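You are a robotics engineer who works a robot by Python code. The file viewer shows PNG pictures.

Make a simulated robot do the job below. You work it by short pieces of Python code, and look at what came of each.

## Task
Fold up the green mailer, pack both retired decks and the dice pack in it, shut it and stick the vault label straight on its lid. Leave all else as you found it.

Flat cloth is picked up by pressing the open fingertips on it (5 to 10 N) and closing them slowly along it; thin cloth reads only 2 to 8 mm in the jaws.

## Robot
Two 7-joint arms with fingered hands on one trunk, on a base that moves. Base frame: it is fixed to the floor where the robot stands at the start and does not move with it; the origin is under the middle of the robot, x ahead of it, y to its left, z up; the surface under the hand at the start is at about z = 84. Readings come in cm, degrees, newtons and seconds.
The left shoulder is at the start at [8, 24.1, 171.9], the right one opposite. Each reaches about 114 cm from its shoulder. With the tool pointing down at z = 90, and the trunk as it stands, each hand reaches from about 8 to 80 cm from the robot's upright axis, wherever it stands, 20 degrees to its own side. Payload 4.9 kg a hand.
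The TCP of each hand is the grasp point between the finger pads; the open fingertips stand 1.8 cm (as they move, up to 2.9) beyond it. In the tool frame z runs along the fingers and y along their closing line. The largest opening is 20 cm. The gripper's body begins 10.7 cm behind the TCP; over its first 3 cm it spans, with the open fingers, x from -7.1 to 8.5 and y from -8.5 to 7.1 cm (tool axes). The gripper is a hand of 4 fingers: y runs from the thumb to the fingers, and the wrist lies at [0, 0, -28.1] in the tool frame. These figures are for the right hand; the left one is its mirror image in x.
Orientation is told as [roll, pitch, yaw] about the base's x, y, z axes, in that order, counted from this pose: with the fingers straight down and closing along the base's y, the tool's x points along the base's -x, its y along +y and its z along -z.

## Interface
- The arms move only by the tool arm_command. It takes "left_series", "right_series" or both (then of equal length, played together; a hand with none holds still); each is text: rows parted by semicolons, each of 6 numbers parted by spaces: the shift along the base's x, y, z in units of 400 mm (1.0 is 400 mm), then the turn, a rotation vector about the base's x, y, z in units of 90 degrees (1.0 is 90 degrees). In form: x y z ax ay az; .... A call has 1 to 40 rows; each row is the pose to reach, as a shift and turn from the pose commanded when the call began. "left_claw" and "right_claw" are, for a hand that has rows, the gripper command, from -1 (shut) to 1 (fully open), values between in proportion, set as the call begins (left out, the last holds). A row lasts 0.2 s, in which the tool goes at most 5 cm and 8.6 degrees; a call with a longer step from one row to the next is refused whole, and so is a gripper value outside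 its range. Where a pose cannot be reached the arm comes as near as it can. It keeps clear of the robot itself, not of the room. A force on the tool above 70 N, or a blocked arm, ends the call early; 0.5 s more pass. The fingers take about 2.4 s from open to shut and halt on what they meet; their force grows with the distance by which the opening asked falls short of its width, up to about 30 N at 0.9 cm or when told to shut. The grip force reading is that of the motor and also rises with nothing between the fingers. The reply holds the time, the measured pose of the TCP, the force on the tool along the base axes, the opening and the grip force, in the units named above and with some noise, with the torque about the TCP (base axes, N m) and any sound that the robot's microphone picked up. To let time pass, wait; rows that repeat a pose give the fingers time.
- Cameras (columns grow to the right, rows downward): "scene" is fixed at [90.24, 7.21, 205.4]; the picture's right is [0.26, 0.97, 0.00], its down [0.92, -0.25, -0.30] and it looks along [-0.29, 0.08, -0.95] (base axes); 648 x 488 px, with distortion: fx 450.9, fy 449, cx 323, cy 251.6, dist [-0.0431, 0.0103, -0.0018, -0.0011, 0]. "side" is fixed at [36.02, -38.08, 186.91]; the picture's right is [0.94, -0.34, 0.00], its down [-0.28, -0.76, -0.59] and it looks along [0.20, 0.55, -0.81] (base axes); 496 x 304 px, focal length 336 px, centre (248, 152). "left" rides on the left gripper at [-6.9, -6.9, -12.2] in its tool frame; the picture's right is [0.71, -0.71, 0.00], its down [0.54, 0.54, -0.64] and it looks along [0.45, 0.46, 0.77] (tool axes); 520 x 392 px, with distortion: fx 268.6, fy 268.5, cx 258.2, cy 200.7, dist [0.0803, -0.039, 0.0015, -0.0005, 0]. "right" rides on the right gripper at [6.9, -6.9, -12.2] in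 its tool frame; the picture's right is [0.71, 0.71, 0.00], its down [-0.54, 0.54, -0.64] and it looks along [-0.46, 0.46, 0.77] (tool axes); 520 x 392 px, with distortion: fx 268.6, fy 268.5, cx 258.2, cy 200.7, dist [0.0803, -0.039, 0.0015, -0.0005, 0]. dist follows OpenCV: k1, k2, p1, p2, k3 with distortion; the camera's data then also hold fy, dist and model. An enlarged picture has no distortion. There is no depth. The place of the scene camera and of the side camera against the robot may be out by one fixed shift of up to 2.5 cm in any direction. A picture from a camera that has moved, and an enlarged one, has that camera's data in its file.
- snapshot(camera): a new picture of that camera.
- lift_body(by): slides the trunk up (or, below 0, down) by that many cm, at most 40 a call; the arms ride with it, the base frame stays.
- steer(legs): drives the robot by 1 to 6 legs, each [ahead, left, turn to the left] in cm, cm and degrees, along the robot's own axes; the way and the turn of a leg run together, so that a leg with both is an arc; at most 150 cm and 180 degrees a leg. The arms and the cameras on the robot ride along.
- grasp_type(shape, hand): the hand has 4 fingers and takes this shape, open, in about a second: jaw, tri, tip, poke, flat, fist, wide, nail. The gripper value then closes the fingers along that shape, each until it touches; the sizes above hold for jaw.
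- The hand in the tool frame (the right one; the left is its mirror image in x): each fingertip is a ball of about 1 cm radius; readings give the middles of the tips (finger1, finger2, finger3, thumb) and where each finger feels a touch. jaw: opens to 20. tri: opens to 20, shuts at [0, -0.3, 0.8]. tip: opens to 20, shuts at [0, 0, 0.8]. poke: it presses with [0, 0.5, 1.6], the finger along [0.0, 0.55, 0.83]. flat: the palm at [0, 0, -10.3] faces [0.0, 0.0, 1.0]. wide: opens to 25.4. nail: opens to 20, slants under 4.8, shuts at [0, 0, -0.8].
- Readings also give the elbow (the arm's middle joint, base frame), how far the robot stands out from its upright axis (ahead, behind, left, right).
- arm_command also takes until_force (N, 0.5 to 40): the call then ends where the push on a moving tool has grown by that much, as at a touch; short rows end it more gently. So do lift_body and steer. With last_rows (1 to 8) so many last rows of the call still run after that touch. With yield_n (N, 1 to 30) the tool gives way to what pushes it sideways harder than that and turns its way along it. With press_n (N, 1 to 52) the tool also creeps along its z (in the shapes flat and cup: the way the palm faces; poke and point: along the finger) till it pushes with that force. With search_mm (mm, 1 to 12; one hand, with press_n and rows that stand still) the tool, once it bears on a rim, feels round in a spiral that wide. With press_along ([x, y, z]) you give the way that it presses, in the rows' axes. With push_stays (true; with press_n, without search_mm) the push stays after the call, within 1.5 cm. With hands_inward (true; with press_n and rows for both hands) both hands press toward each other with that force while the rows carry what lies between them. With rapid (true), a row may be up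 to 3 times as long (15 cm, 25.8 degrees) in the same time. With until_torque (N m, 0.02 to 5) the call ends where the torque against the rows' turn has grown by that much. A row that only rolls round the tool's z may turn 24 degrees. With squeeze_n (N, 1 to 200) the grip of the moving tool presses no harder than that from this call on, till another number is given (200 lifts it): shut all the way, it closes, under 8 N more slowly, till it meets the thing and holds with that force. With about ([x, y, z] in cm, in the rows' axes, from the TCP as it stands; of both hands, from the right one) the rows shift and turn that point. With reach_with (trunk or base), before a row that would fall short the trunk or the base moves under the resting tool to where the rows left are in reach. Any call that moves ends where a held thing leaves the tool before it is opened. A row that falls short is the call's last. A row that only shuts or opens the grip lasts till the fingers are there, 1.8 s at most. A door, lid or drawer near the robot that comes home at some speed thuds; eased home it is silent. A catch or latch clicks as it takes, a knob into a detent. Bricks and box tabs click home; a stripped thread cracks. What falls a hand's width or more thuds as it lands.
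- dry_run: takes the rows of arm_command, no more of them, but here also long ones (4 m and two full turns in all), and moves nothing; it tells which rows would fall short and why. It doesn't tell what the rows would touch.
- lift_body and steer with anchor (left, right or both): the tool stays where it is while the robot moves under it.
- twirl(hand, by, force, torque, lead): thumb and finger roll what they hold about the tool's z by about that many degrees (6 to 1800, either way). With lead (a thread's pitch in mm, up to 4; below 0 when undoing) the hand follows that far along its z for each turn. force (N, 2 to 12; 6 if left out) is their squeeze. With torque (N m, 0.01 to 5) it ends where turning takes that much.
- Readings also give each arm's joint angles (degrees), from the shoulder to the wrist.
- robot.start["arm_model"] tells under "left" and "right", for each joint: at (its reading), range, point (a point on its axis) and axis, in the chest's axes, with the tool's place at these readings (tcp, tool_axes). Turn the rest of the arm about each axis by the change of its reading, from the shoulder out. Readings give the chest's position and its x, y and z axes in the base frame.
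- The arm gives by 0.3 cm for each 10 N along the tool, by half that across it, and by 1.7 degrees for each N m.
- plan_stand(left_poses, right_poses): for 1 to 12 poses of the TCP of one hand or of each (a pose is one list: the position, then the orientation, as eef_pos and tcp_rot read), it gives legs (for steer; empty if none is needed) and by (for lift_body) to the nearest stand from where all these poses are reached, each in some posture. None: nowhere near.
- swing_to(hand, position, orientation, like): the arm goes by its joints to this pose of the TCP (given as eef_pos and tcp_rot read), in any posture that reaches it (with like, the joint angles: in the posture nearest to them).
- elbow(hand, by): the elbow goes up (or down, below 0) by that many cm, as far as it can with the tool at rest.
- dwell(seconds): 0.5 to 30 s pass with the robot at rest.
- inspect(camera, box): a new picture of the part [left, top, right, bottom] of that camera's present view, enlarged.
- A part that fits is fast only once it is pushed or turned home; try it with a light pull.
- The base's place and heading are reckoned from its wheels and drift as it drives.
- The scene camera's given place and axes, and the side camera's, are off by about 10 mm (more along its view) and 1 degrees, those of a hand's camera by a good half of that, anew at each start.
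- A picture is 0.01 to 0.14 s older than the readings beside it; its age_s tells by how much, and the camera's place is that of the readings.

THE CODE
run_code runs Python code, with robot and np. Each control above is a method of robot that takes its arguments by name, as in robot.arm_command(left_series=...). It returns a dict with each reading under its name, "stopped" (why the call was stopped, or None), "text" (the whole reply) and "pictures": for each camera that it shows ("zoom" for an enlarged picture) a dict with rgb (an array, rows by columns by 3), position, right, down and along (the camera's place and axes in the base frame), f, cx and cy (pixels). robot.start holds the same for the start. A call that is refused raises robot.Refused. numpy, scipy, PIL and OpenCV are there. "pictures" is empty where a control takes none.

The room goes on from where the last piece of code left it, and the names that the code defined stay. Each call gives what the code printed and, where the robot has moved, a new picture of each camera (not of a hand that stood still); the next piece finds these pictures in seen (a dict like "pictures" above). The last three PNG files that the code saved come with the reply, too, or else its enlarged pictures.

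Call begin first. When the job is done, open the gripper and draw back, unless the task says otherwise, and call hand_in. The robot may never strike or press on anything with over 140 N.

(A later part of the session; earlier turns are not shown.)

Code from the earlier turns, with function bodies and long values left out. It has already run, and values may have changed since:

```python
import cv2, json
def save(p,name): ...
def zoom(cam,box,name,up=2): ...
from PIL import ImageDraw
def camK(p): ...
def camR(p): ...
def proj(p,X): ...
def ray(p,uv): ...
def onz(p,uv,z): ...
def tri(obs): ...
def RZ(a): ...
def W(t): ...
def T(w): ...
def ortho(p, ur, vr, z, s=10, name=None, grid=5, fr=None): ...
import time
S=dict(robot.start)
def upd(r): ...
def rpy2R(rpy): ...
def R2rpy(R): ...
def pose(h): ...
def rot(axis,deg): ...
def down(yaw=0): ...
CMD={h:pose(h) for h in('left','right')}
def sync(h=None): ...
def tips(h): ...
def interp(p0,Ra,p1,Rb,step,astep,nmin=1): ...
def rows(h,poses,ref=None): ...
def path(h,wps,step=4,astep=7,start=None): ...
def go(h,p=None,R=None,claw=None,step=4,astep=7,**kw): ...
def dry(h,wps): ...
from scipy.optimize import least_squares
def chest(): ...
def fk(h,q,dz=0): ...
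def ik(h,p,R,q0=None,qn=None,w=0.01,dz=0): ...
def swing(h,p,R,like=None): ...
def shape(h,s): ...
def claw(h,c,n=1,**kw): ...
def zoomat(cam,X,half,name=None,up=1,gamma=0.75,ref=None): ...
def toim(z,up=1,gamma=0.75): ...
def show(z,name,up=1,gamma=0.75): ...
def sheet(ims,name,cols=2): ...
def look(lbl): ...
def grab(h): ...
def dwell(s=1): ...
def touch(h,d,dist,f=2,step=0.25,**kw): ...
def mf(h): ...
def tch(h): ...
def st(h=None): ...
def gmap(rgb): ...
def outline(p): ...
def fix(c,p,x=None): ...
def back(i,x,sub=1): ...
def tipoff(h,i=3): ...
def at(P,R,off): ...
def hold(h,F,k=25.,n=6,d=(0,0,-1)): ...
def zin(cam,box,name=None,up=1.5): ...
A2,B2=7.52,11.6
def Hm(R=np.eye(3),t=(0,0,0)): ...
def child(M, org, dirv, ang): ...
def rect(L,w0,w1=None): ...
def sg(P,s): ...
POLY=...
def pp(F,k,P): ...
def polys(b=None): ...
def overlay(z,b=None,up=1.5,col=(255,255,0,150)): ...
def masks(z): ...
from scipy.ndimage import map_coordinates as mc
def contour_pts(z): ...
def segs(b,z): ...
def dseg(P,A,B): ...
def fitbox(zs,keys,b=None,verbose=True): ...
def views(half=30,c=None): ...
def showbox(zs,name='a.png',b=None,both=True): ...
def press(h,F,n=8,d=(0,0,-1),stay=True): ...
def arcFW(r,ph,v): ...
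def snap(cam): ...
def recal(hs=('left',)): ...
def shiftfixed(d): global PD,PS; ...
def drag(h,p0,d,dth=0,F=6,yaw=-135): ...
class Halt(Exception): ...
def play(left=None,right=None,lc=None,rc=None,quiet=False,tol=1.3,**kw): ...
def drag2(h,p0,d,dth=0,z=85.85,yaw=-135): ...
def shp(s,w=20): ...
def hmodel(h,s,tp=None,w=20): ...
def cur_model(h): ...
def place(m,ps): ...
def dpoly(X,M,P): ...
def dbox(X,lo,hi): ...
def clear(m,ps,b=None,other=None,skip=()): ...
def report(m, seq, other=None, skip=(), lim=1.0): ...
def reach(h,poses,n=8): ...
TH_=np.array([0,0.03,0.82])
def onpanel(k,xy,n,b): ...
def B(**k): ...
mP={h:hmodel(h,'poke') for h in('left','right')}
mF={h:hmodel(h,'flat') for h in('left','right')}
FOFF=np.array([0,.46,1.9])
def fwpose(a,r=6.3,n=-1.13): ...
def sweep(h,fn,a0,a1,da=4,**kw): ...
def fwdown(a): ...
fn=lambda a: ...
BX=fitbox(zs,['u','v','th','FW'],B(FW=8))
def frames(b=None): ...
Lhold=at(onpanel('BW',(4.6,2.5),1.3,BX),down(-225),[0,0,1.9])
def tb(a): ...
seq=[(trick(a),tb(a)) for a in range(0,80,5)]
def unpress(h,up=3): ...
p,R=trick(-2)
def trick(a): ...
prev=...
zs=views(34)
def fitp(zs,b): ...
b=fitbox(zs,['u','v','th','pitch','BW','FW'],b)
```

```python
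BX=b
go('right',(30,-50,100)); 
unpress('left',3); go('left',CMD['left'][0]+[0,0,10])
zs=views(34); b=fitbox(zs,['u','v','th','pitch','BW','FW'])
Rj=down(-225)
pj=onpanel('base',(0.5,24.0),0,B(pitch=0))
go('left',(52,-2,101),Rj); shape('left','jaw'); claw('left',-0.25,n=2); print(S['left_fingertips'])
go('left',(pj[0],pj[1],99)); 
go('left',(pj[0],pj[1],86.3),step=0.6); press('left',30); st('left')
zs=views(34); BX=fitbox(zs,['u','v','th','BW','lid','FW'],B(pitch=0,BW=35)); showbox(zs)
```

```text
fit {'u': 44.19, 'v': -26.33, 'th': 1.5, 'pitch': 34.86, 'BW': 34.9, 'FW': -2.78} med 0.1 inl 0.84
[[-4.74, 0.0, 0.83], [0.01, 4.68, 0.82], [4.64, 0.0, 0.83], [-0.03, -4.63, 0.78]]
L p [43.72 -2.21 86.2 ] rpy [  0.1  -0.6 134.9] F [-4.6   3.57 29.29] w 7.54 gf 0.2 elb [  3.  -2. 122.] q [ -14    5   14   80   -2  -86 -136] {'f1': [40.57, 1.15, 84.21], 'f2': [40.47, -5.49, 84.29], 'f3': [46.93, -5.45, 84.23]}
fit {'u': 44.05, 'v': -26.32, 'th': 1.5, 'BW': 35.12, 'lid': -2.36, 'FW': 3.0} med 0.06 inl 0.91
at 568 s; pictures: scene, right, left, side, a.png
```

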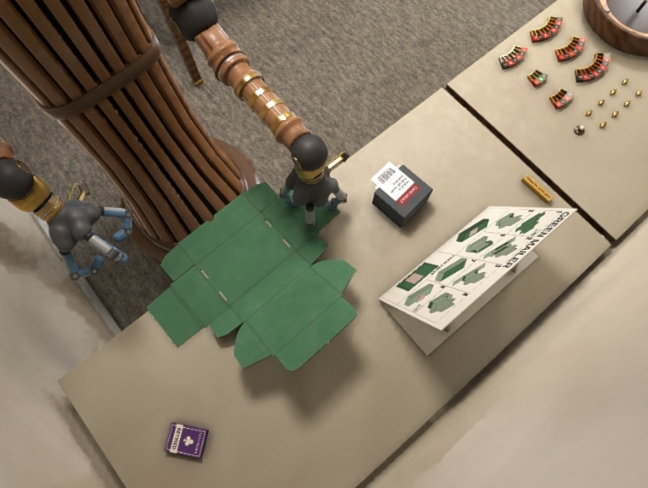

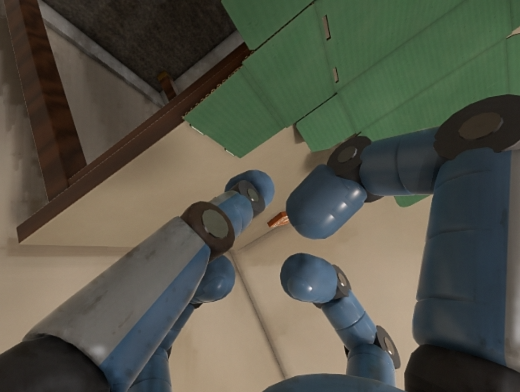

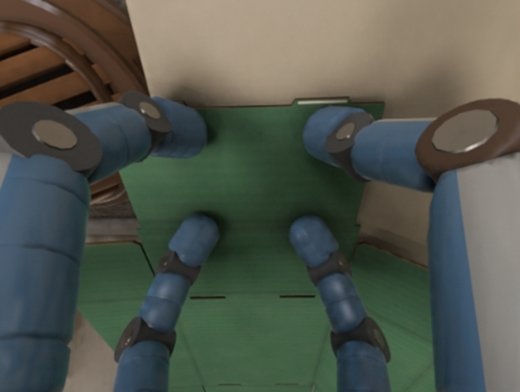

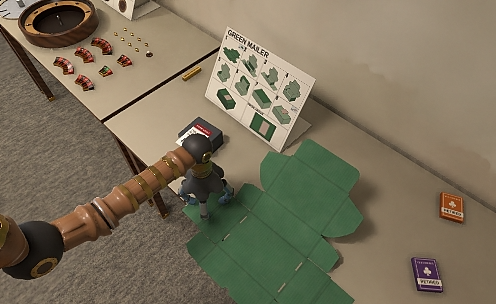

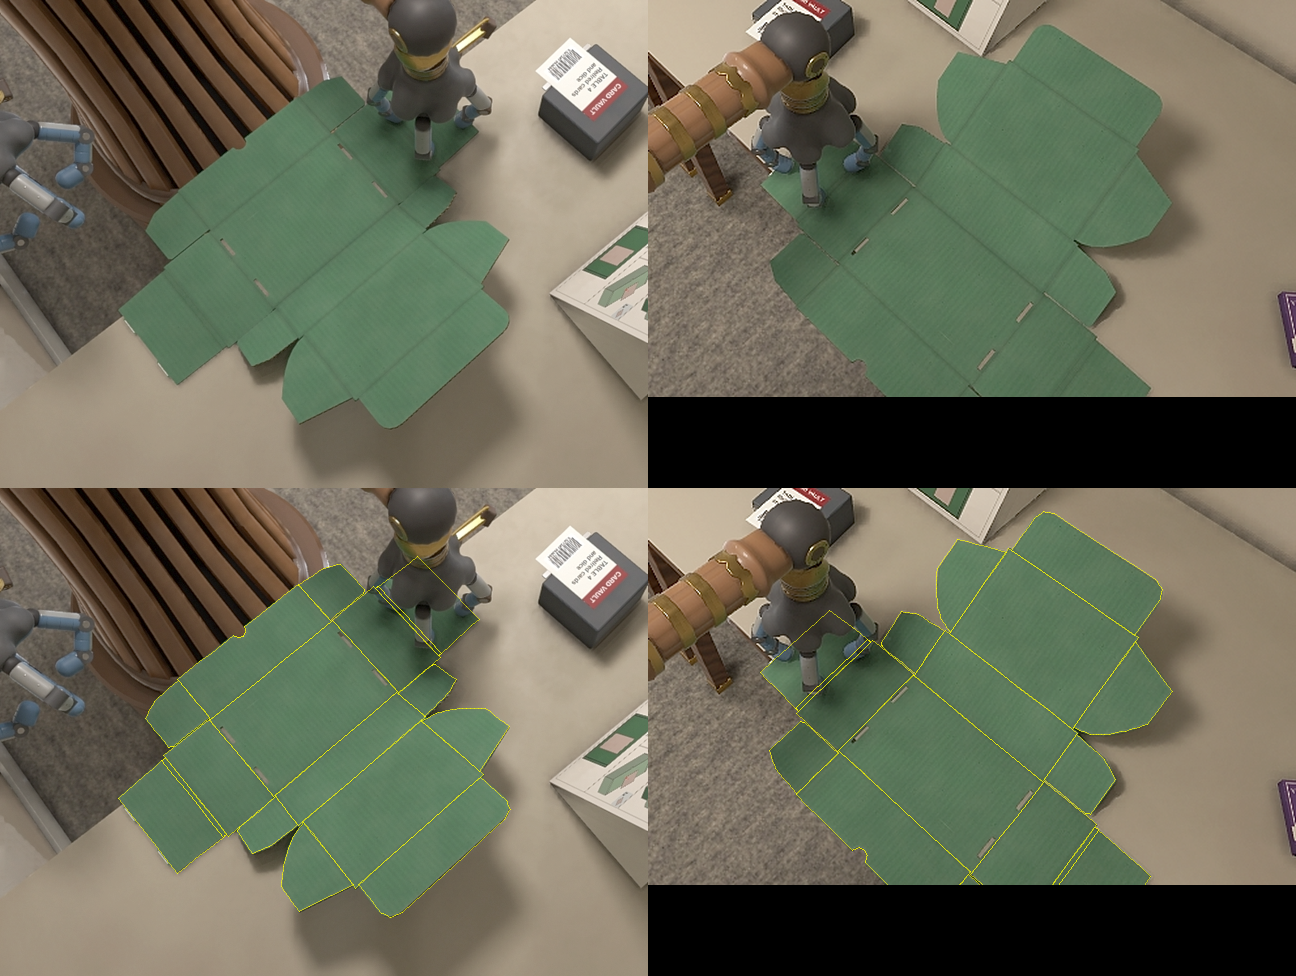

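```python
def mkR(z,y):
    z=np.asarray(z,float); z/=np.linalg.norm(z); y=np.asarray(y,float); y=y-(y@z)*z; y/=np.linalg.norm(y)
    return np.c_[np.cross(y,z),y,z]
BX['FW']=-2.
def bwstate(a):
    k=np.clip((a-35)/25,0,1); return B(BW=a,lid=-2+k*np.interp(a,[60,130],[14,18]),dR=k*13)
def bwpose(a):
    b=bwstate(a); F=frames(b)
    z=np.array([np.interp(a,[35,90,130],[0.42,0.15,0.0]),0.72,-0.62])
    return at(onpanel('dR',(5.3,10.0),-1.13,b),mkR(z,F['lid'][:3,2]),TH_)
seq=[(bwpose(a),bwstate(a)) for a in range(35,135,5)]
other=place(cur_model('left'),pose('left'))
for s in seq[::3]: 
    print(s[0][0],R2rpy(s[0][1]).round(),end=' '); report(mP['right'],[s],other,skip=[('dR','thT')])
report(cur_model('left'),[(pose('left'),b) for _,b in seq],skip=[('iL',''),('sL',''),('table','')])
reach('right',[s[0] for s in seq],6)
```

```text
[ 67.25 -42.15  93.72] [ 45. -33.  -1.] {'dR': (-0.6, 'thd', 0)}
[ 62.77 -42.38  98.9 ] [ 19. -50.  40.] {'dR': (-0.2, 'thd', 0)}
[ 57.3  -42.55 101.72] [ -5. -51.  75.] {'dR': (0.1, 'thd', 0)}
[ 52.6  -42.68 102.57] [-16. -48.  95.] {'dR': (0.3, 'thd', 0)}
[ 47.86 -42.81 102.11] [-24. -45. 112.] {'dR': (0.5, 'thd', 0)}
[ 43.41 -42.92 100.39] [-32. -40. 128.] {'dR': (0.7, 'thd', 0)}
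[ 39.58 -43.02  97.54] [-39. -33. 144.] {'dR': (0.8, 'thd', 0)}
{'eBL': (-0.7, 'f3m', 15), 'dL': (0.2, 'palm', 13), 'oL': (0.4, 'f3T', 0)}
right (row,err,q4,q6,q7,col,elbow v) [(0, np.float64(0.0), 39, -61, -138, 44, -55), (4, np.float64(0.0), 66, -77, -168, 38, -55), (8, np.float64(1.0), 81, -53, -170, 54, -75), (11, np.float64(4.3), 91, -45, -170, 59, -80), (15, np.float64(8.2), 101, -18, -170, 59, -84), (19, np.float64(10.0), 102, -2, -170, 55, -82)]
at 568 s; pictures: none, as the robot has not moved
```

```python
def bwpose(a,yy=0.):
    b=bwstate(a); F=frames(b)
    z=np.array([np.interp(a,[35,90,130],[0.40,0.12,0.05]),0.74,-0.6])
    return at(onpanel('dR',(5.3,10.0),-1.13,b),mkR(z,(yy,0.6,0.75)),TH_)
for yy in(0,0.6):
    seq=[(bwpose(a,yy),bwstate(a)) for a in range(35,135,5)]
    for s in seq[::3]: 
        print(s[0][0],R2rpy(s[0][1]).round(),end=' '); report(mP['right'],[s],other,skip=[('dR','thT'),('dR','thd')])
    reach('right',[s[0] for s in seq],6)
```

```text
[ 67.26 -42.17  93.7 ] [ 53. -14. -18.] {'dR': (0.3, 'thm', 0)}
[ 62.76 -42.4   98.87] [ 53. -12. -15.] {'dR': (0.5, 'thm', 0)}
[ 57.29 -42.58 101.68] [ 52.  -9. -11.] {'dR': (0.8, 'thm', 0)}
[ 52.6  -42.71 102.52] [51. -6. -8.] {}
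[ 47.85 -42.84 102.06] [51. -4. -5.] {}
[ 43.37 -42.96 100.34] [51. -3. -4.] {}
[ 39.52 -43.07  97.48] [51. -2. -3.] {}
right (row,err,q4,q6,q7,col,elbow v) [(0, np.float64(0.0), 35, -62, -117, 45, -55), (4, np.float64(0.0), 64, -78, -101, 39, -55), (8, np.float64(0.0), 76, -89, -98, 36, -54), (11, np.float64(0.0), 81, -95, -97, 34, -54), (15, np.float64(0.0), 86, -98, -100, 31, -52), (19, np.float64(0.0), 85, -99, -105, 28, -51)]
[ 67.24 -42.16  93.7 ] [ 54.  10. -36.] {'dR': (-0.1, 'thm', 0)}
[ 62.74 -42.4   98.87] [ 52.  13. -33.] {'dR': (0.2, 'thm', 0)}
[ 57.28 -42.57 101.68] [ 51.  16. -31.] {'dR': (0.4, 'thm', 0)}
[ 52.58 -42.71 102.52] [ 49.  18. -28.] {'dR': (0.5, 'thm', 0)}
[ 47.83 -42.84 102.07] [ 48.  20. -26.] {'dR': (0.6, 'thm', 0)}
[ 43.36 -42.96 100.34] [ 48.  21. -25.] {'dR': (0.8, 'thm', 0)}
[ 39.51 -43.06  97.48] [ 47.  22. -24.] {}
right (row,err,q4,q6,q7,col,elbow v) [(0, np.float64(0.0), 35, -62, -87, 45, -55), (4, np.float64(0.0), 64, -78, -71, 39, -55), (8, np.float64(0.0), 76, -89, -66, 36, -54), (11, np.float64(0.0), 81, -95, -66, 34, -54), (15, np.float64(0.0), 86, -98, -68, 31, -52), (19, np.float64(0.0), 85, -99, -73, 28, -51)]
at 568 s; pictures: none, as the robot has not moved
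```

```python
p,R=bwpose(33)
go('right',(48,-54,100),R); go('right',p+[0,-6,2]); go('right',p+[0,-4,-0.8],step=1); go('right',p+[0,0,-0.3],step=0.8); st('right')
prev=33
for a in(60,90,110):
    sweep('right',bwpose,prev,a,da=2.5); prev=a; dwell(.6); F=mf('right'); print(a,F,round(np.linalg.norm(F),2),tch('right'),mf('left'))
zs=views(32,(46,-26,92)); b=fitbox(zs,['u','v','th','BW','lid','dR'],bwstate(110)); showbox(zs,b=b)
```

```text
R p [ 67.35 -42.14  93.07] rpy [ 53.3 -13.9 -18.1] F [ 0.39  0.37 -0.4 ] w 0.02 gf 0.1 elb [ 24. -49. 132.] q [  -9   37   59   36   23  -73 -129] 
60 [ 0.73  0.26 -0.47] 0.9 {'th': [57.73, -43.08, 101.16]} [-1.04  0.42 30.02]
90 [ 1.2  -0.22 -0.03] 1.22 {'th': [48.67, -41.9, 101.61]} [-1.06  0.32 29.99]
110 [ 1.53 -1.9   0.97] 2.63 {'th': [42.8, -41.71, 99.13]} [-1.03  0.37 29.76]
fit {'u': 43.68, 'v': -26.23, 'th': 0.52, 'BW': 65.38, 'lid': 82.58, 'dR': 13.0} med 0.11 inl 0.68
at 588 s; pictures: scene, right, left, side, a.png
```

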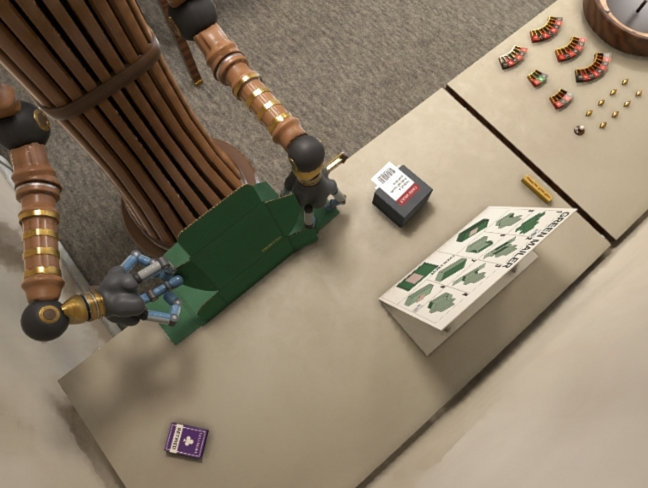

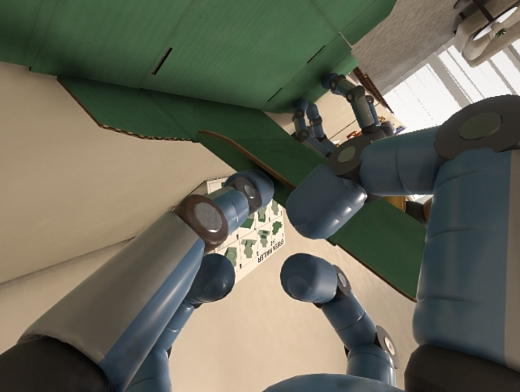

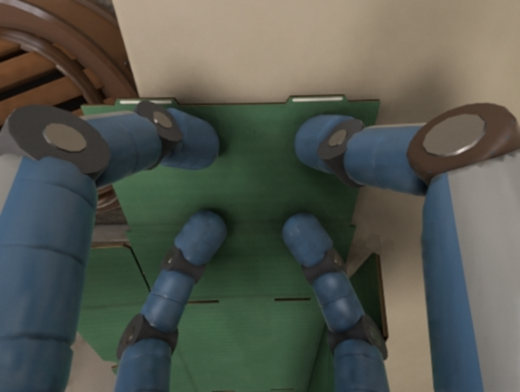

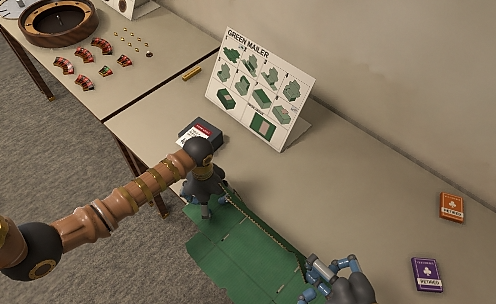

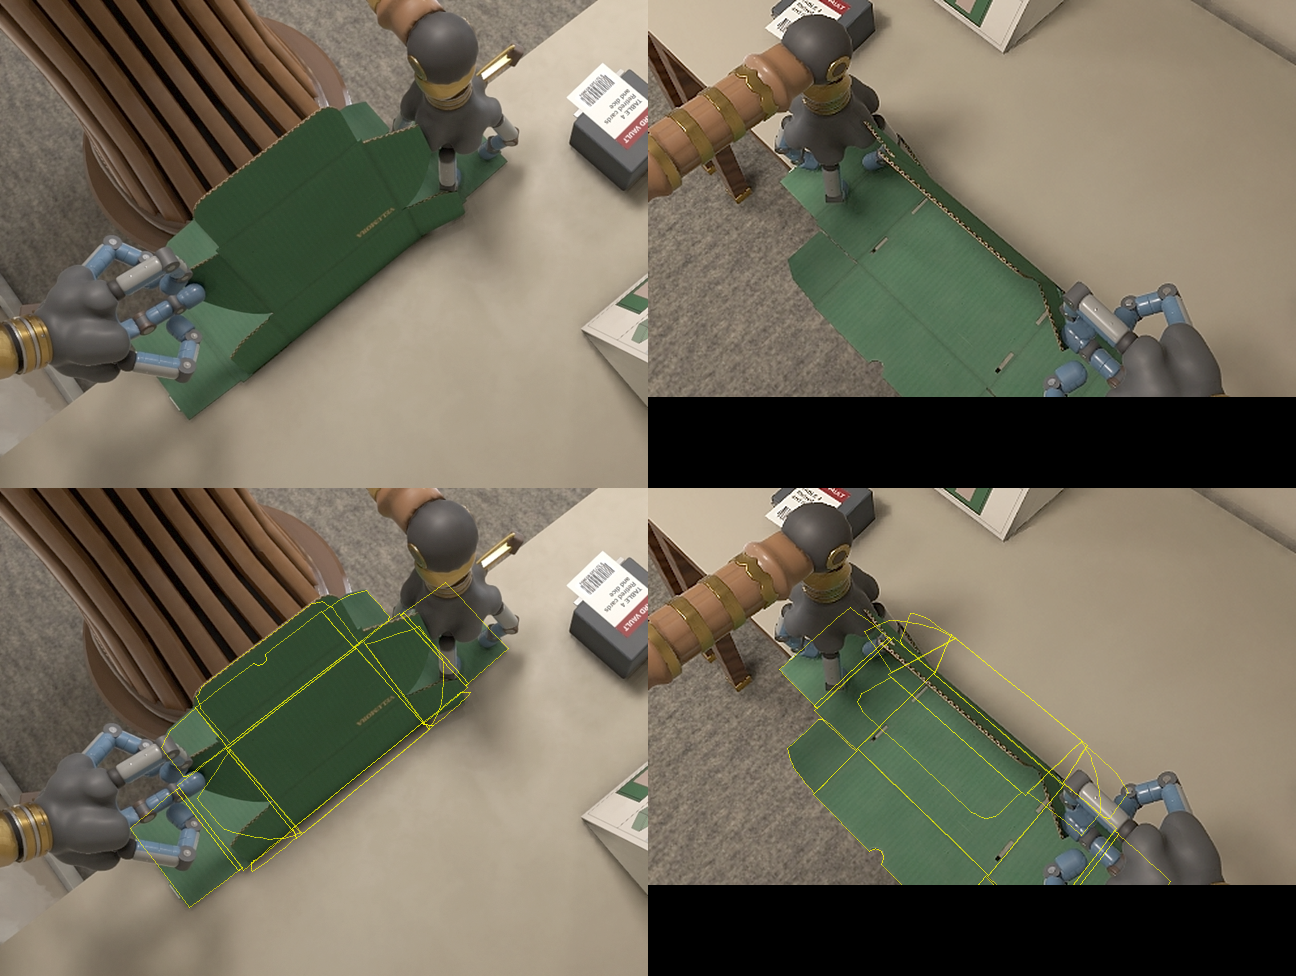

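```python
from scipy.optimize import minimize
EP={}
for k,P in POLY.items():
    P=np.array(P,float); L=[]
    for i in range(len(P)):
        a,c=P[i],P[(i+1)%len(P)]
        if k!='base' and a[0]==0 and c[0]==0: continue
        n=max(1,int(np.linalg.norm(c-a)/0.7)); L.append(a+(c-a)*((np.arange(n)+.5)/n)[:,None])
    EP[k]=np.concatenate(L)
def inpoly(P,Q):
    P=np.array(P,float); x,y=Q[:,0:1],Q[:,1:2]; A=P;Bv=np.roll(P,-1,0)
    c=((A[:,1]>y)!=(Bv[:,1]>y))&(x<(Bv[:,0]-A[:,0])*(y-A[:,1])/(Bv[:,1]-A[:,1]+1e-12)+A[:,0])
    return c.sum(1)%2==1
def robot_spheres():
    out=[]
    for h in('left','right'):
        X,_=place(cur_model(h),pose(h)); X[:,3]+=0.25; out.append(X)
        pts=fk(h,S[h+'_joint angles'])[2]
        out.append(np.c_[np.linspace(pts[3],pts[5],14),np.linspace(6.5,4.5,14)]); out.append(np.c_[np.linspace(pts[1],pts[3],12),np.full(12,6.5)])
    return np.concatenate(out)
def visible(z,X,F,sph=None):
    o=T(z['position']); D=X-o; L=np.linalg.norm(D,axis=1); vis=np.ones(len(X),bool)
    for k,M in F.items():
        n=M[:3,2]; t=((M[:3,3]-o)@n)/(D@n+1e-12); ok=(t>0)&(t<1-0.5/L)
        if ok.any():
            Q=((o+D[ok]*t[ok,None])-M[:3,3])@M[:3,:2]; v=vis[ok]; v&=~inpoly(POLY[k],Q); vis[ok]=v
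    if sph is not None:
        s=sph[np.linalg.norm(sph[:,:3]-o,axis=1)>sph[:,3]+0.5]
        C=s[:,:3]-o; U=D/L[:,None]; t=U@C.T; d2=(C*C).sum(1)[None]-t*t
        vis&=~((d2<s[:,3]**2)&(t>0)&(t<L[:,None])).any(1)
    return vis
def edgeDT(z):
    a=np.asarray(z['rgb']).astype(np.float32); a=cv2.GaussianBlur(a,(0,0),1.0)
    lg=np.clip(70*np.log(a+8)-150,0,255).astype(np.uint8)
    e=cv2.Canny(lg,10,22,L2gradient=True)
    g,_=gmap(z['rgb']); near=cv2.dilate(((g>0.1)&(a[...,2]<a[...,1]*.97)).astype(np.uint8),np.ones((7,7),np.uint8))
    e=e*near
    return cv2.distanceTransform((e==0).astype(np.uint8),cv2.DIST_L2,3),e
def fit2(zs,keys,b=None,span=14,verbose=True,rounds=2):
    b=dict(b or BX)
    for z in zs:
        if 'DT' not in z: z['DT'],z['E']=edgeDT(z)
        if 'sph' not in z: z['sph']=robot_spheres()
    def pts(bb):
        F=frames(bb); return np.concatenate([pp(F,k,EP[k]) for k in EP]),F
    def res(bb,V=None):
        X,F=pts(bb); out=[]
        for i,z in enumerate(zs):
            v=visible(z,X,F,z['sph']) if V is None else V[i]
            uv=proj(z,W(X[v])); H,Wd=z['DT'].shape; ok=np.isfinite(uv).all(1); uv=np.nan_to_num(uv)
            ok&=(uv[:,0]>1)&(uv[:,0]<Wd-2)&(uv[:,1]>1)&(uv[:,1]<H-2)
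            d=mc(z['DT'],[uv[:,1],uv[:,0]],order=1,mode='nearest')*np.linalg.norm(X[v]-T(z['position']),axis=1)/z['f']
            out.append(np.where(ok,d,0.2))
        return np.concatenate(out)
    def cost(bb): return (np.minimum(res(bb),0.45)-0.3).sum()
    for rd in range(rounds):
        for k in keys:
            sp={'u':1.0,'v':1.0,'th':2.5}.get(k,span)/(1+rd)
            c=[(cost(dict(b,**{k:b[k]+d}))+abs(d)/sp*0.3,d) for d in np.linspace(-sp,sp,15)]; b[k]+=min(c)[1]
        X,F=pts(b); V=[visible(z,X,F,z['sph']) for z in zs]
        x0=np.array([b[k] for k in keys]); xs=np.array([{'u':.3,'v':.3,'th':1}.get(k,3.) for k in keys])
        s=least_squares(lambda y: np.r_[res(dict(b,**dict(zip(keys,x0+y*xs))),V),y*0.05],np.zeros(len(keys)),loss='cauchy',f_scale=0.15,diff_step=None,jac='3-point',max_nfev=15)
        b.update({k:round(float(v),2) for k,v in zip(keys,x0+s.x*xs)})
    e=res(b)
    if verbose: print('fit',{k:round(b[k],1) for k in keys},'inl',(e<.2).mean().round(2))
    return b
def overlay(z,b=None,up=1.5,col=(255,255,0,255)):
    im=toim(z,up); d=ImageDraw.Draw(im,'RGBA'); F=frames(b)
    X=np.concatenate([pp(F,k,EP[k]) for k in EP]); v=visible(z,X,F,z.get('sph'))
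    for a in (proj(z,W(X[v]))+.5)*up-.5:
        if np.isfinite(a).all(): d.rectangle([a[0]-.5,a[1]-.5,a[0]+.5,a[1]+.5],fill=col)
    return im
t0=time.time()
zs.append(snap('right'))
b=fit2(zs,['u','v','th','BW','lid','dR','tuck','eBL','dL'],dict(bwstate(105),u=43.7,th=0.6)); print(time.time()-t0)
showbox(zs,b=b,both=False)
```

```text
fit {'u': 43.7, 'v': -26.3, 'th': 0.7, 'BW': 106.6, 'lid': 8.0, 'dR': 31.5, 'tuck': -4.8, 'eBL': -13.6, 'dL': -10.6} inl 0.62
10.700795412063599
at 588 s; pictures: a.png
```

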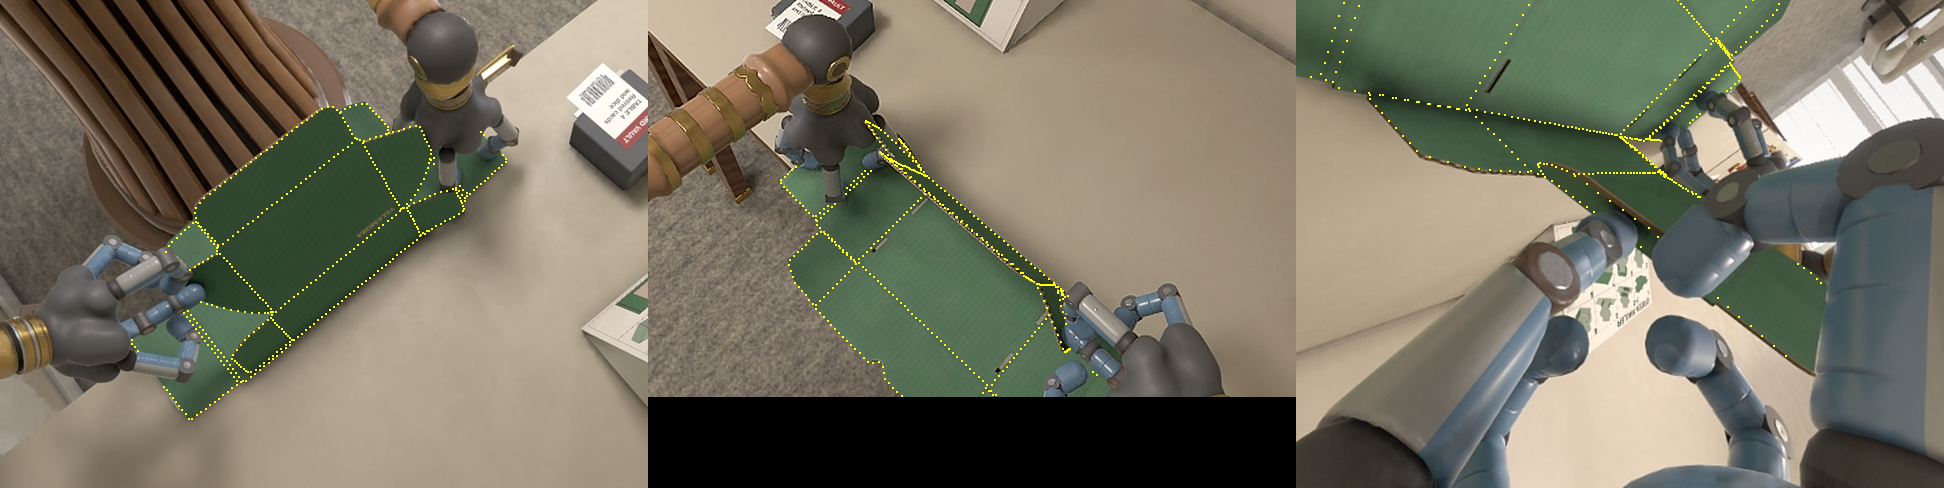

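```python
BX=b
sweep('right',bwpose,110,62,da=3); dwell(.6); print(tch('right'))
zs=views(32,(46,-26,92)); BX=fit2(zs,['u','v','th','BW','lid','dR','tuck','eBL','dL'],B(BW=76,lid=0,dR=12,tuck=0,eBL=0,dL=0)); showbox(zs,both=False)
def holdpose(a,bb,tilt,az,z=85.45):
    # flat hand, body leaning toward azimuth az, fingers 1 and 3 on the card
    d=np.array([np.cos(np.radians(az)),np.sin(np.radians(az)),0]); zt=-d*np.sin(np.radians(tilt))+[0,0,-np.cos(np.radians(tilt))]
    P=onpanel('base',(a,bb),0,BX); P[2]=z
    return at(P,mkR(zt,-d+[0,0,.5]),FOFF)
for args in[(-1.5,3,52,180),(-1,5,52,160),(-1,6,50,150),(-1,7,52,140),(-1.5,2,56,165)]:
    hp=holdpose(*args); print(args,end=' ')
    report(mF['left'],[(hp,B(BW=a,lid=9,dR=25)) for a in(110,120,130)],skip=[('*','f1T'),('*','f3T'),('base','f1d'),('base','f3d'),('table','f1d'),('table','f3d')],lim=2); reach('left',[hp],1)
```

```text
None
fit {'u': 43.6, 'v': -26.5, 'th': 0.5, 'BW': 70.7, 'lid': -3.8, 'dR': 16.4, 'tuck': 6.8, 'eBL': -2.7, 'dL': 1.1} inl 0.71
(-1.5, 3, 52, 180) {'BW': (1.9, 'f2d', 2), 'lid': (0.1, 'palm', 2), 'tuck': (0.0, 'palm', 2)}
left (row,err,q4,q6,q7,col,elbow v) [(0, np.float64(0.0), 82, -36, 70, 21, -1)]
(-1, 5, 52, 160) {'BW': (1.6, 'f2d', 2), 'lid': (-0.6, 'palm', 2), 'tuck': (-0.6, 'palm', 2), 'dL': (0.1, 'palm', 2)}
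left (row,err,q4,q6,q7,col,elbow v) [(0, np.float64(0.0), 86, -17, -4, 22, -1)]
(-1, 6, 50, 150) {'BW': (1.6, 'f2d', 2), 'lid': (-1.6, 'palm', 2), 'tuck': (-1.2, 'palm', 2), 'dL': (-1.6, 'palm', 2), 'oL': (1.6, 'f3d', 0)}
left (row,err,q4,q6,q7,col,elbow v) [(0, np.float64(0.0), 87, -26, -44, 23, -2)]
(-1, 7, 52, 140) {'BW': (1.7, 'f2d', 2), 'lid': (-0.6, 'f2p', 2), 'tuck': (0.8, 'palm', 2), 'dL': (-1.8, 'palm', 2), 'oL': (1.1, 'f3d', 0)}
left (row,err,q4,q6,q7,col,elbow v) [(0, np.float64(0.0), 84, -36, -71, 23, -2)]
(-1.5, 2, 56, 165) {'lid': (1.0, 'palm', 2), 'tuck': (0.9, 'palm', 2)}
left (row,err,q4,q6,q7,col,elbow v) [(0, np.float64(0.0), 82, -15, 47, 21, -1)]
at 592 s; pictures: scene, right, side, a.png
```

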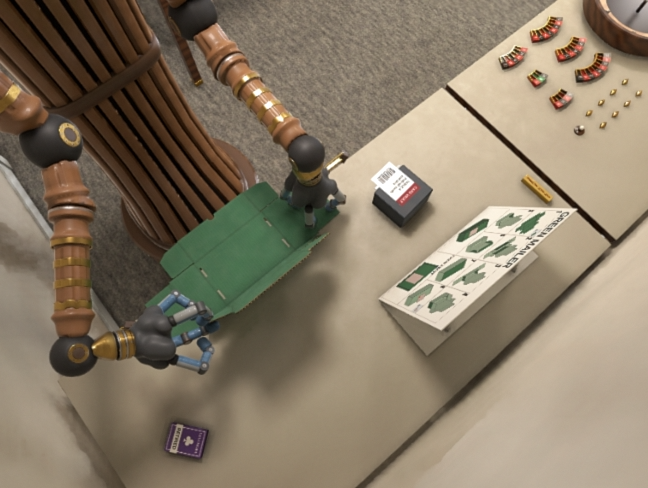

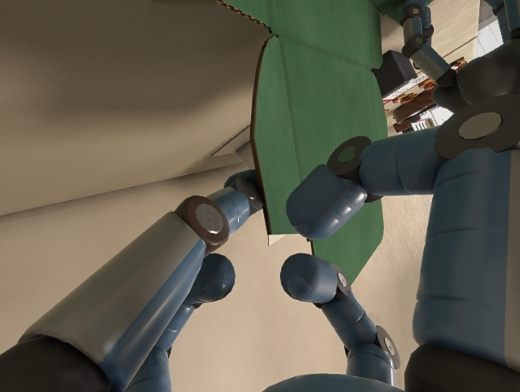

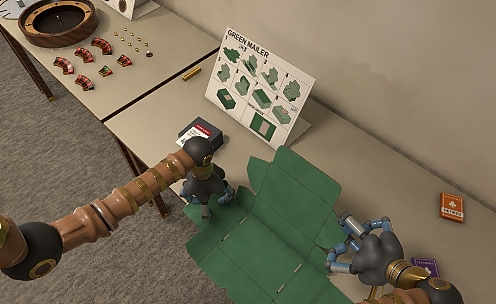

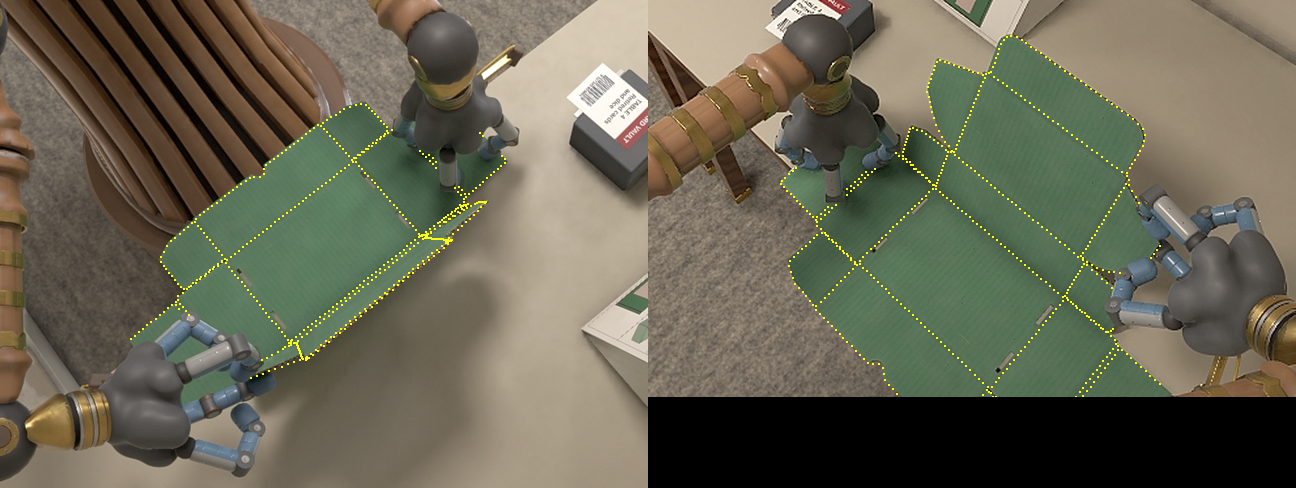

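```python
unpress('left',3); go('left',(40,-4,96)); shape('left','flat')
hp=holdpose(-1.8,2,57,165)
go('left',(38,-10,97),down(-105)); go('left',hp[0]+[-1,2,6],hp[1]); st('left')
print(clear(mF['left'],hp)['FW'],clear(mF['left'],hp)['table'])
go('left',hp[0]+[0,0,0.3],step=1.5); press('left',18); st('left')
def bwstate(a):
    k=np.clip((a-70)/30,0,1); return B(BW=a,lid=-3+k*11,dR=16+k*15)
sweep('right',bwpose,66,66)
prev=66
for a in(100,118,130):
    sweep('right',bwpose,prev,a,da=2.5); prev=a; dwell(.6); F=mf('right'); print(a,F,round(np.linalg.norm(F),2),tch('right'),mf('left'))
zs=views(32,(44,-26,92)); b=fit2(zs,['u','v','th','BW','lid','dR'],bwstate(129)); showbox(zs,b=b,both=False)
```

```text
Traceback (most recent call last):
  File "code54", line 2, in <module>
    unpress('left',3); go('left',(40,-4,96)); shape('left','flat')
    ~~~~~~~^^^^^^^^^^
  File "code46", line 3, in unpress
    sync(h); return go(h,CMD[h][0]+[0,0,up],step=1)
                    ~~^^^^^^^^^^^^^^^^^^^^^^^^^^^^^
  File "code8", line 70, in go
    return play(**k,**kw)
  File "code37", line 34, in play
    elif np.linalg.norm(p-CMD[k][0])>tol: d=p-CMD[k][0]; sync(k); raise Halt('%s off by %s'%(k,d))
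                                                                  ^^^^^^^^^^^^^^^^^^^^^^^^^^^^^^^^
Halt: left off by [-0.41  0.26 -1.27]
at 593 s; pictures: scene, left, side
```

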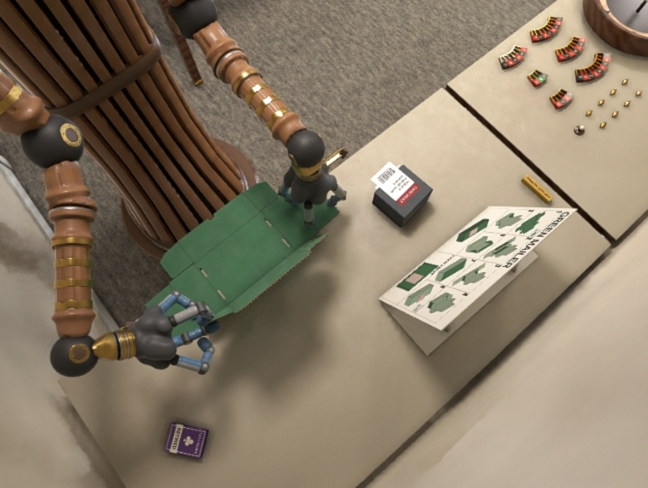

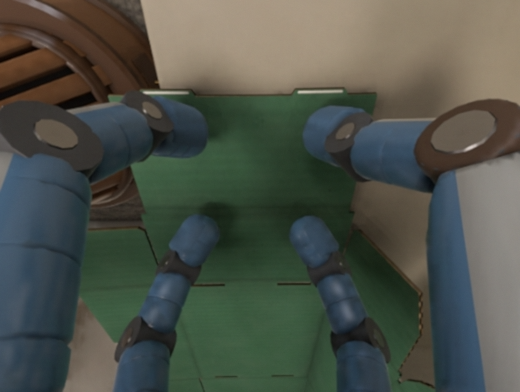

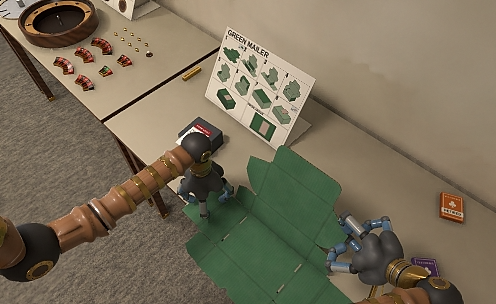

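```python
def unpress(h,up=3,d=(0,0,1)):
    sync(h); r=go(h,CMD[h][0]+np.asarray(d,float)*(up+0.8),step=1,tol=3); dwell(0.5); sync(h); return r
dwell(.5); sync()
go('left',(40,-4,96)); shape('left','flat')
hp=holdpose(-1.8,2,57,165)
go('left',(38,-10,97),down(-105)); go('left',hp[0]+[-1,2,6],hp[1]); st('left')
print(clear(mF['left'],hp)['FW'],clear(mF['left'],hp)['table'])
go('left',hp[0]+[0,0,0.3],step=1.5); press('left',18); st('left')
def bwstate(a):
    k=np.clip((a-70)/30,0,1); return B(BW=a,lid=-3+k*11,dR=16+k*15)
sweep('right',bwpose,66,66)
prev=66
for a in(100,118,130):
    sweep('right',bwpose,prev,a,da=2.5); prev=a; dwell(.6); F=mf('right'); print(a,F,round(np.linalg.norm(F),2),tch('right'),mf('left'))
zs=views(32,(44,-26,92)); b=fit2(zs,['u','v','th','BW','lid','dR'],bwstate(129)); showbox(zs,b=b,both=False)
```

```text
L p [ 38.92 -21.92  92.32] rpy [  56.5    0.2 -104.6] F [ 0.11 -0.71 -0.5 ] w 0.0 gf 0.0 elb [-19.   0. 123.] q [-10 -23 -13  96 -31 -19  29] 
(2.0, 'thp') (0.4, 'f3T')
L p [ 40.06 -23.91  85.53] rpy [  58.2    0.2 -105.1] F [-3.34  1.47 12.71] w 19.54 gf 0.0 elb [-16.  -5. 123.] q [ 10 -19 -26  81 -46  -7  38] {'f1': [41.69, -27.92, 84.26], 'f3': [43.54, -21.25, 84.24]}
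100 [ 0.39 -0.53  0.67] 0.94 {'th': [44.55, -41.71, 100.31]} [-1.7  -0.3  17.99]
118 [ 0.84 -0.68  0.24] 1.11 {'th': [39.74, -41.46, 97.47]} [-3.52  1.5  18.59]
130 [ 1.08 -0.57  0.39] 1.28 {'th': [36.85, -41.62, 94.79]} [-1.8   0.16 18.29]
fit {'u': 43.7, 'v': -26.3, 'th': 0.5, 'BW': 134.2, 'lid': 4.5, 'dR': 22.1} inl 0.72
at 615 s; pictures: scene, right, left, side, a.png
```

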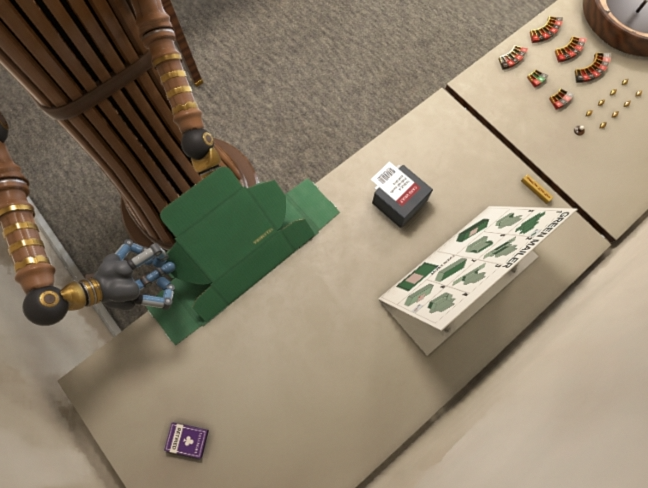

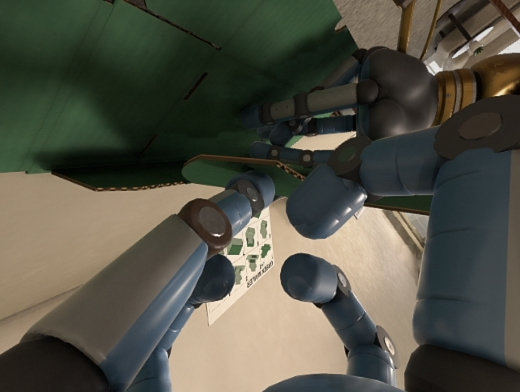

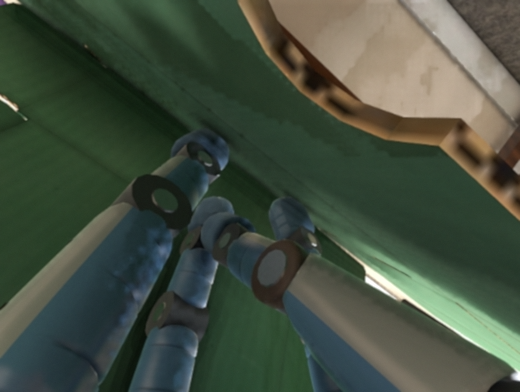

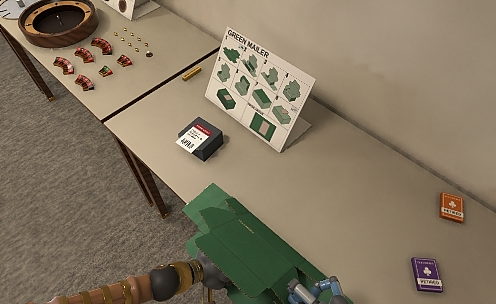

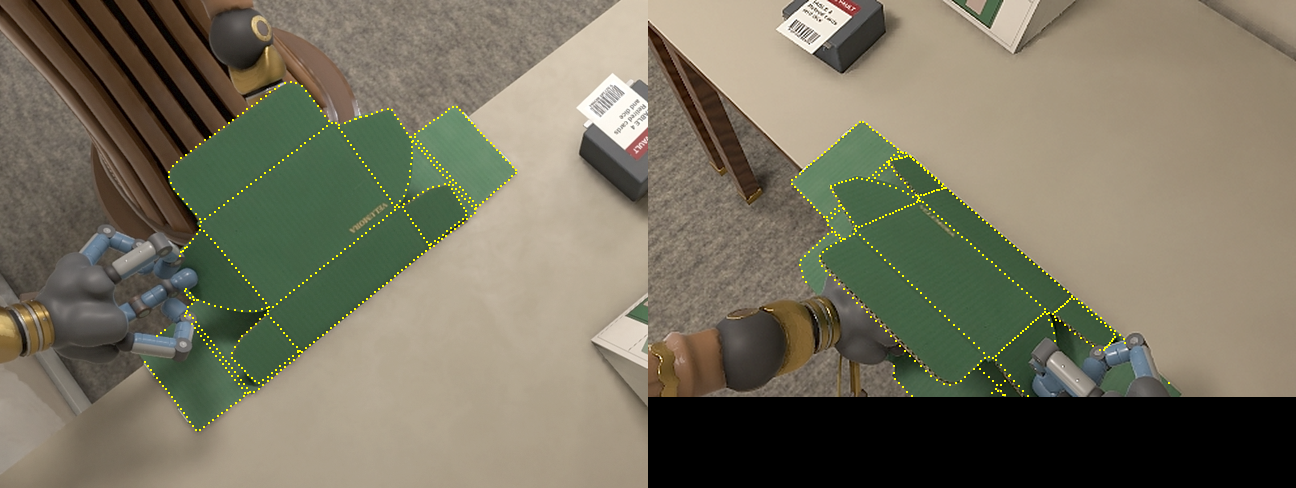

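```python
BX=b
sweep('right',bwpose,130,80,da=3); dwell(.6); print(tch('right'))
go('right',CMD['right'][0]+[1,-8,0],step=2); st('right')
zs=views(32,(46,-26,92)); BX=fit2(zs,['u','v','th','BW','lid','dR','tuck','eBL','eBR','dL'],B(BW=94,lid=0,dR=14,tuck=0,eBL=0,dL=0)); showbox(zs,both=False)
```

```text
None
R p [ 54.35 -50.91 102.52] rpy [51.3 -6.1 -8. ] F [0.29 0.86 0.  ] w 0.02 gf 0.0 elb [ 18. -47. 127.] q [ -17   28   63   72   22 -109 -120] 
fit {'u': 43.6, 'v': -26.3, 'th': 0.5, 'BW': 93.8, 'lid': 0.8, 'dR': 12.6, 'tuck': -1.7, 'eBL': -4.2, 'eBR': -0.5, 'dL': -2.9} inl 0.64
at 621 s; pictures: scene, right, left, side, a.png
```

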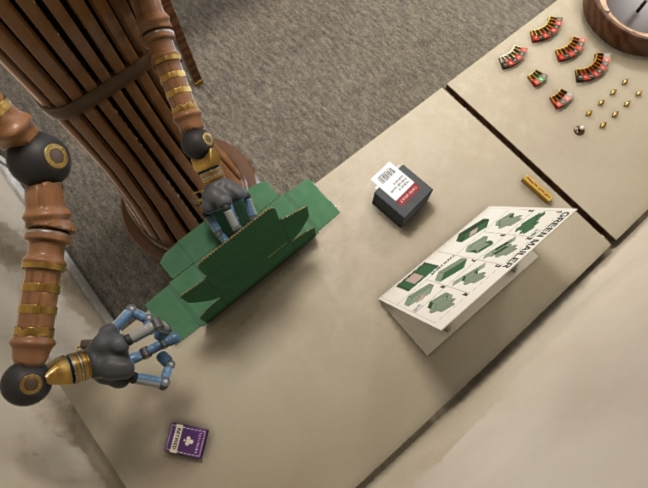

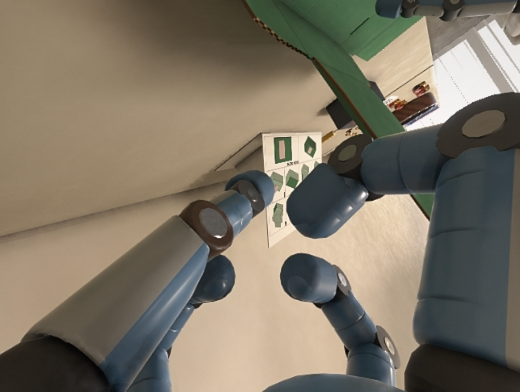

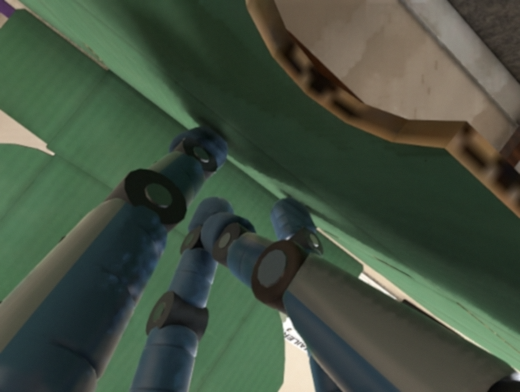

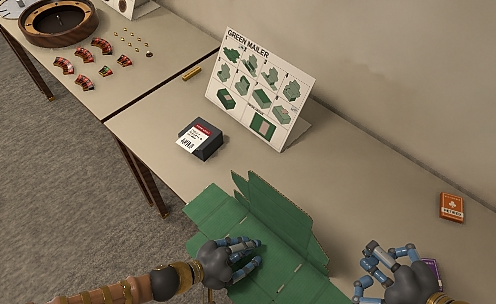

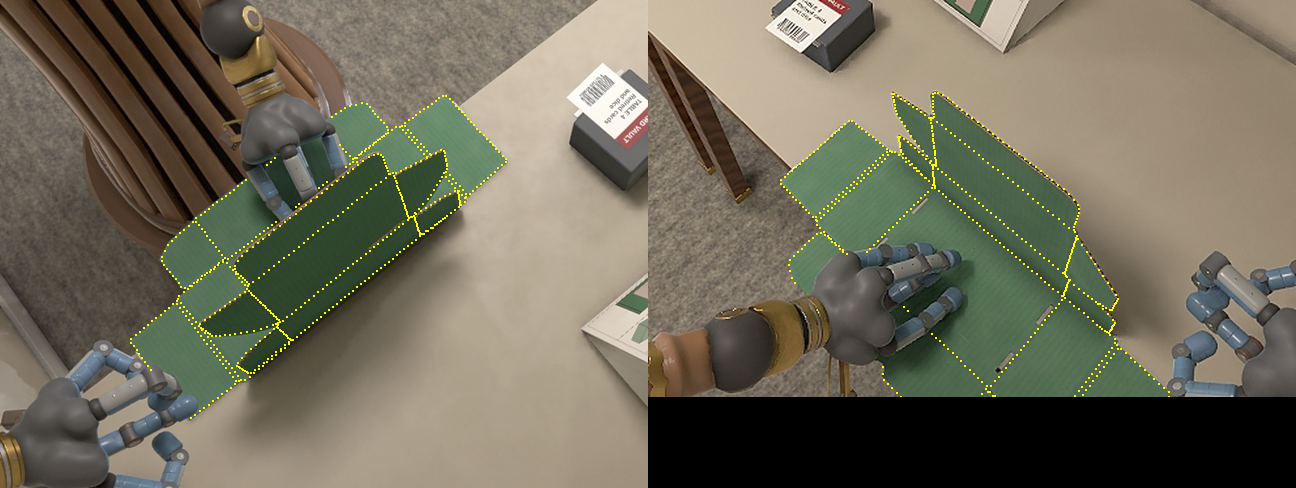

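```python
def dpoly(X,M,P):
    L=(X-M[:3,3])@M[:3,:3]; P=np.array(P,float)
    d=dseg(L[:,:2],P,np.roll(P,-1,0))
    return np.hypot(np.where(inpoly(P,L[:,:2]),0,d),L[:,2])-0.13
def ori(tilt,az,roll):
    # body leans by tilt toward azimuth az (0 = +u, 90 = +v, 180 = robot); roll 0: thumb on the low side
    d=np.array([np.cos(np.radians(az)),np.sin(np.radians(az)),0]); t=np.radians(tilt)
    z=-d*np.sin(t)+[0,0,-np.cos(t)]; y=-d*np.cos(t)+[0,0,np.sin(t)]
    return mkR(z,y)@rot('z',roll)
def minclear(m,ps,b,other=None,skip=(),cap=None):
    c=clear(m,ps,b,other,skip)
    v={k:(x[0]-(0 if k in POLY or k=='table' else 2.0)) for k,x in c.items()}
    k=min(v,key=v.get); return v[k],k,c[k][1]
def search(h,m,off,ptfn,stfn,angs,cands,other=None,skip=(),top=6):
    out=[]
    for c in cands:
        w=(99,)
        for a in angs:
            R=ori(*(c(a) if callable(c) else c)); x=minclear(m,at(ptfn(a),R,off),stfn(a),other,skip)
            if x[0]<w[0]: w=x+(a,)
            if len(out)>=top and w[0]<out[top-1][0][0]: break
        out.append((w,c)); out.sort(key=lambda x:-x[0][0])
    for w,c in out[:top]: print(c,w)
    return out
import itertools
BX.update(tuck=0,eBR=0,dL=0,eBL=-2)
other=place(cur_model('left'),pose('left'))
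stf=lambda a:B(eBR=max(a,0))
ptf=lambda a:onpanel('eBR',(5.4,3.6),-1.13,B(eBR=a))
t0=time.time()
for angs in([-15,0,20,40],[40,65,90],[90,110,130]):
    print(angs); search('right',mP['right'],TH_,ptf,stf,angs,list(itertools.product((40,50,60),(-80,-95,-110,-125,-140),(-90,-45,0,45,90))),other,skip=[('eBR','thT'),('eBR','thd')],top=8)
print(time.time()-t0)
```

```text
[-15, 0, 20, 40]
(50, -80, -45) (0.8, 'dR', 'f2m', -15)
(50, -80, 45) (0.6, 'eBR', 'thm', 0)
(60, -80, 45) (0.4, 'table', 'f3m', 40)
(60, -95, 45) (0.3, 'eBR', 'thm', -15)
(50, -95, -45) (0.2, 'dR', 'f2m', -15)
(50, -95, 45) (0.2, 'eBR', 'thm', -15)
(40, -80, -45) (-0.2, 'dR', 'f2p', -15)
(40, -80, 45) (-0.2, 'dR', 'f1p', -15)
[40, 65, 90]
(50, -140, -45) (0.3, 'dR', 'f3m', 90)
(50, -140, 45) (0.2, 'eBR', 'thm', 40)
(60, -140, 0) (0.2, 'dR', 'f2m', 40)
(60, -110, 45) (0.0, 'iR', 'f3m', 65)
(60, -125, 45) (0.0, 'iR', 'f3m', 65)
(60, -140, -45) (0.0, 'eFR', 'f1m', 90)
(60, -140, 45) (0.0, 'iR', 'f3m', 65)
(60, -125, 0) (-0.1, 'dR', 'f2m', 40)
[90, 110, 130]
(60, -125, 0) (2.0, 'oR', 'thd', 90)
(60, -110, 0) (1.8, 'BW', 'f3d', 130)
(50, -125, 0) (1.5, 'eBR', 'f2d', 130)
(50, -140, 0) (1.2999999999999998, 'hand', 'f1m', 130)
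(40, -125, -90) (1.2, 'eBR', 'f3d', 110)
(40, -125, 0) (1.1, 'eBR', 'f2d', 110)
(60, -140, 0) (1.1, 'hand', 'f1m', 130)
(40, -140, 0) (1.0, 'lid', 'f2m', 130)
7.97920036315918
at 621 s; pictures: none, as the robot has not moved
```

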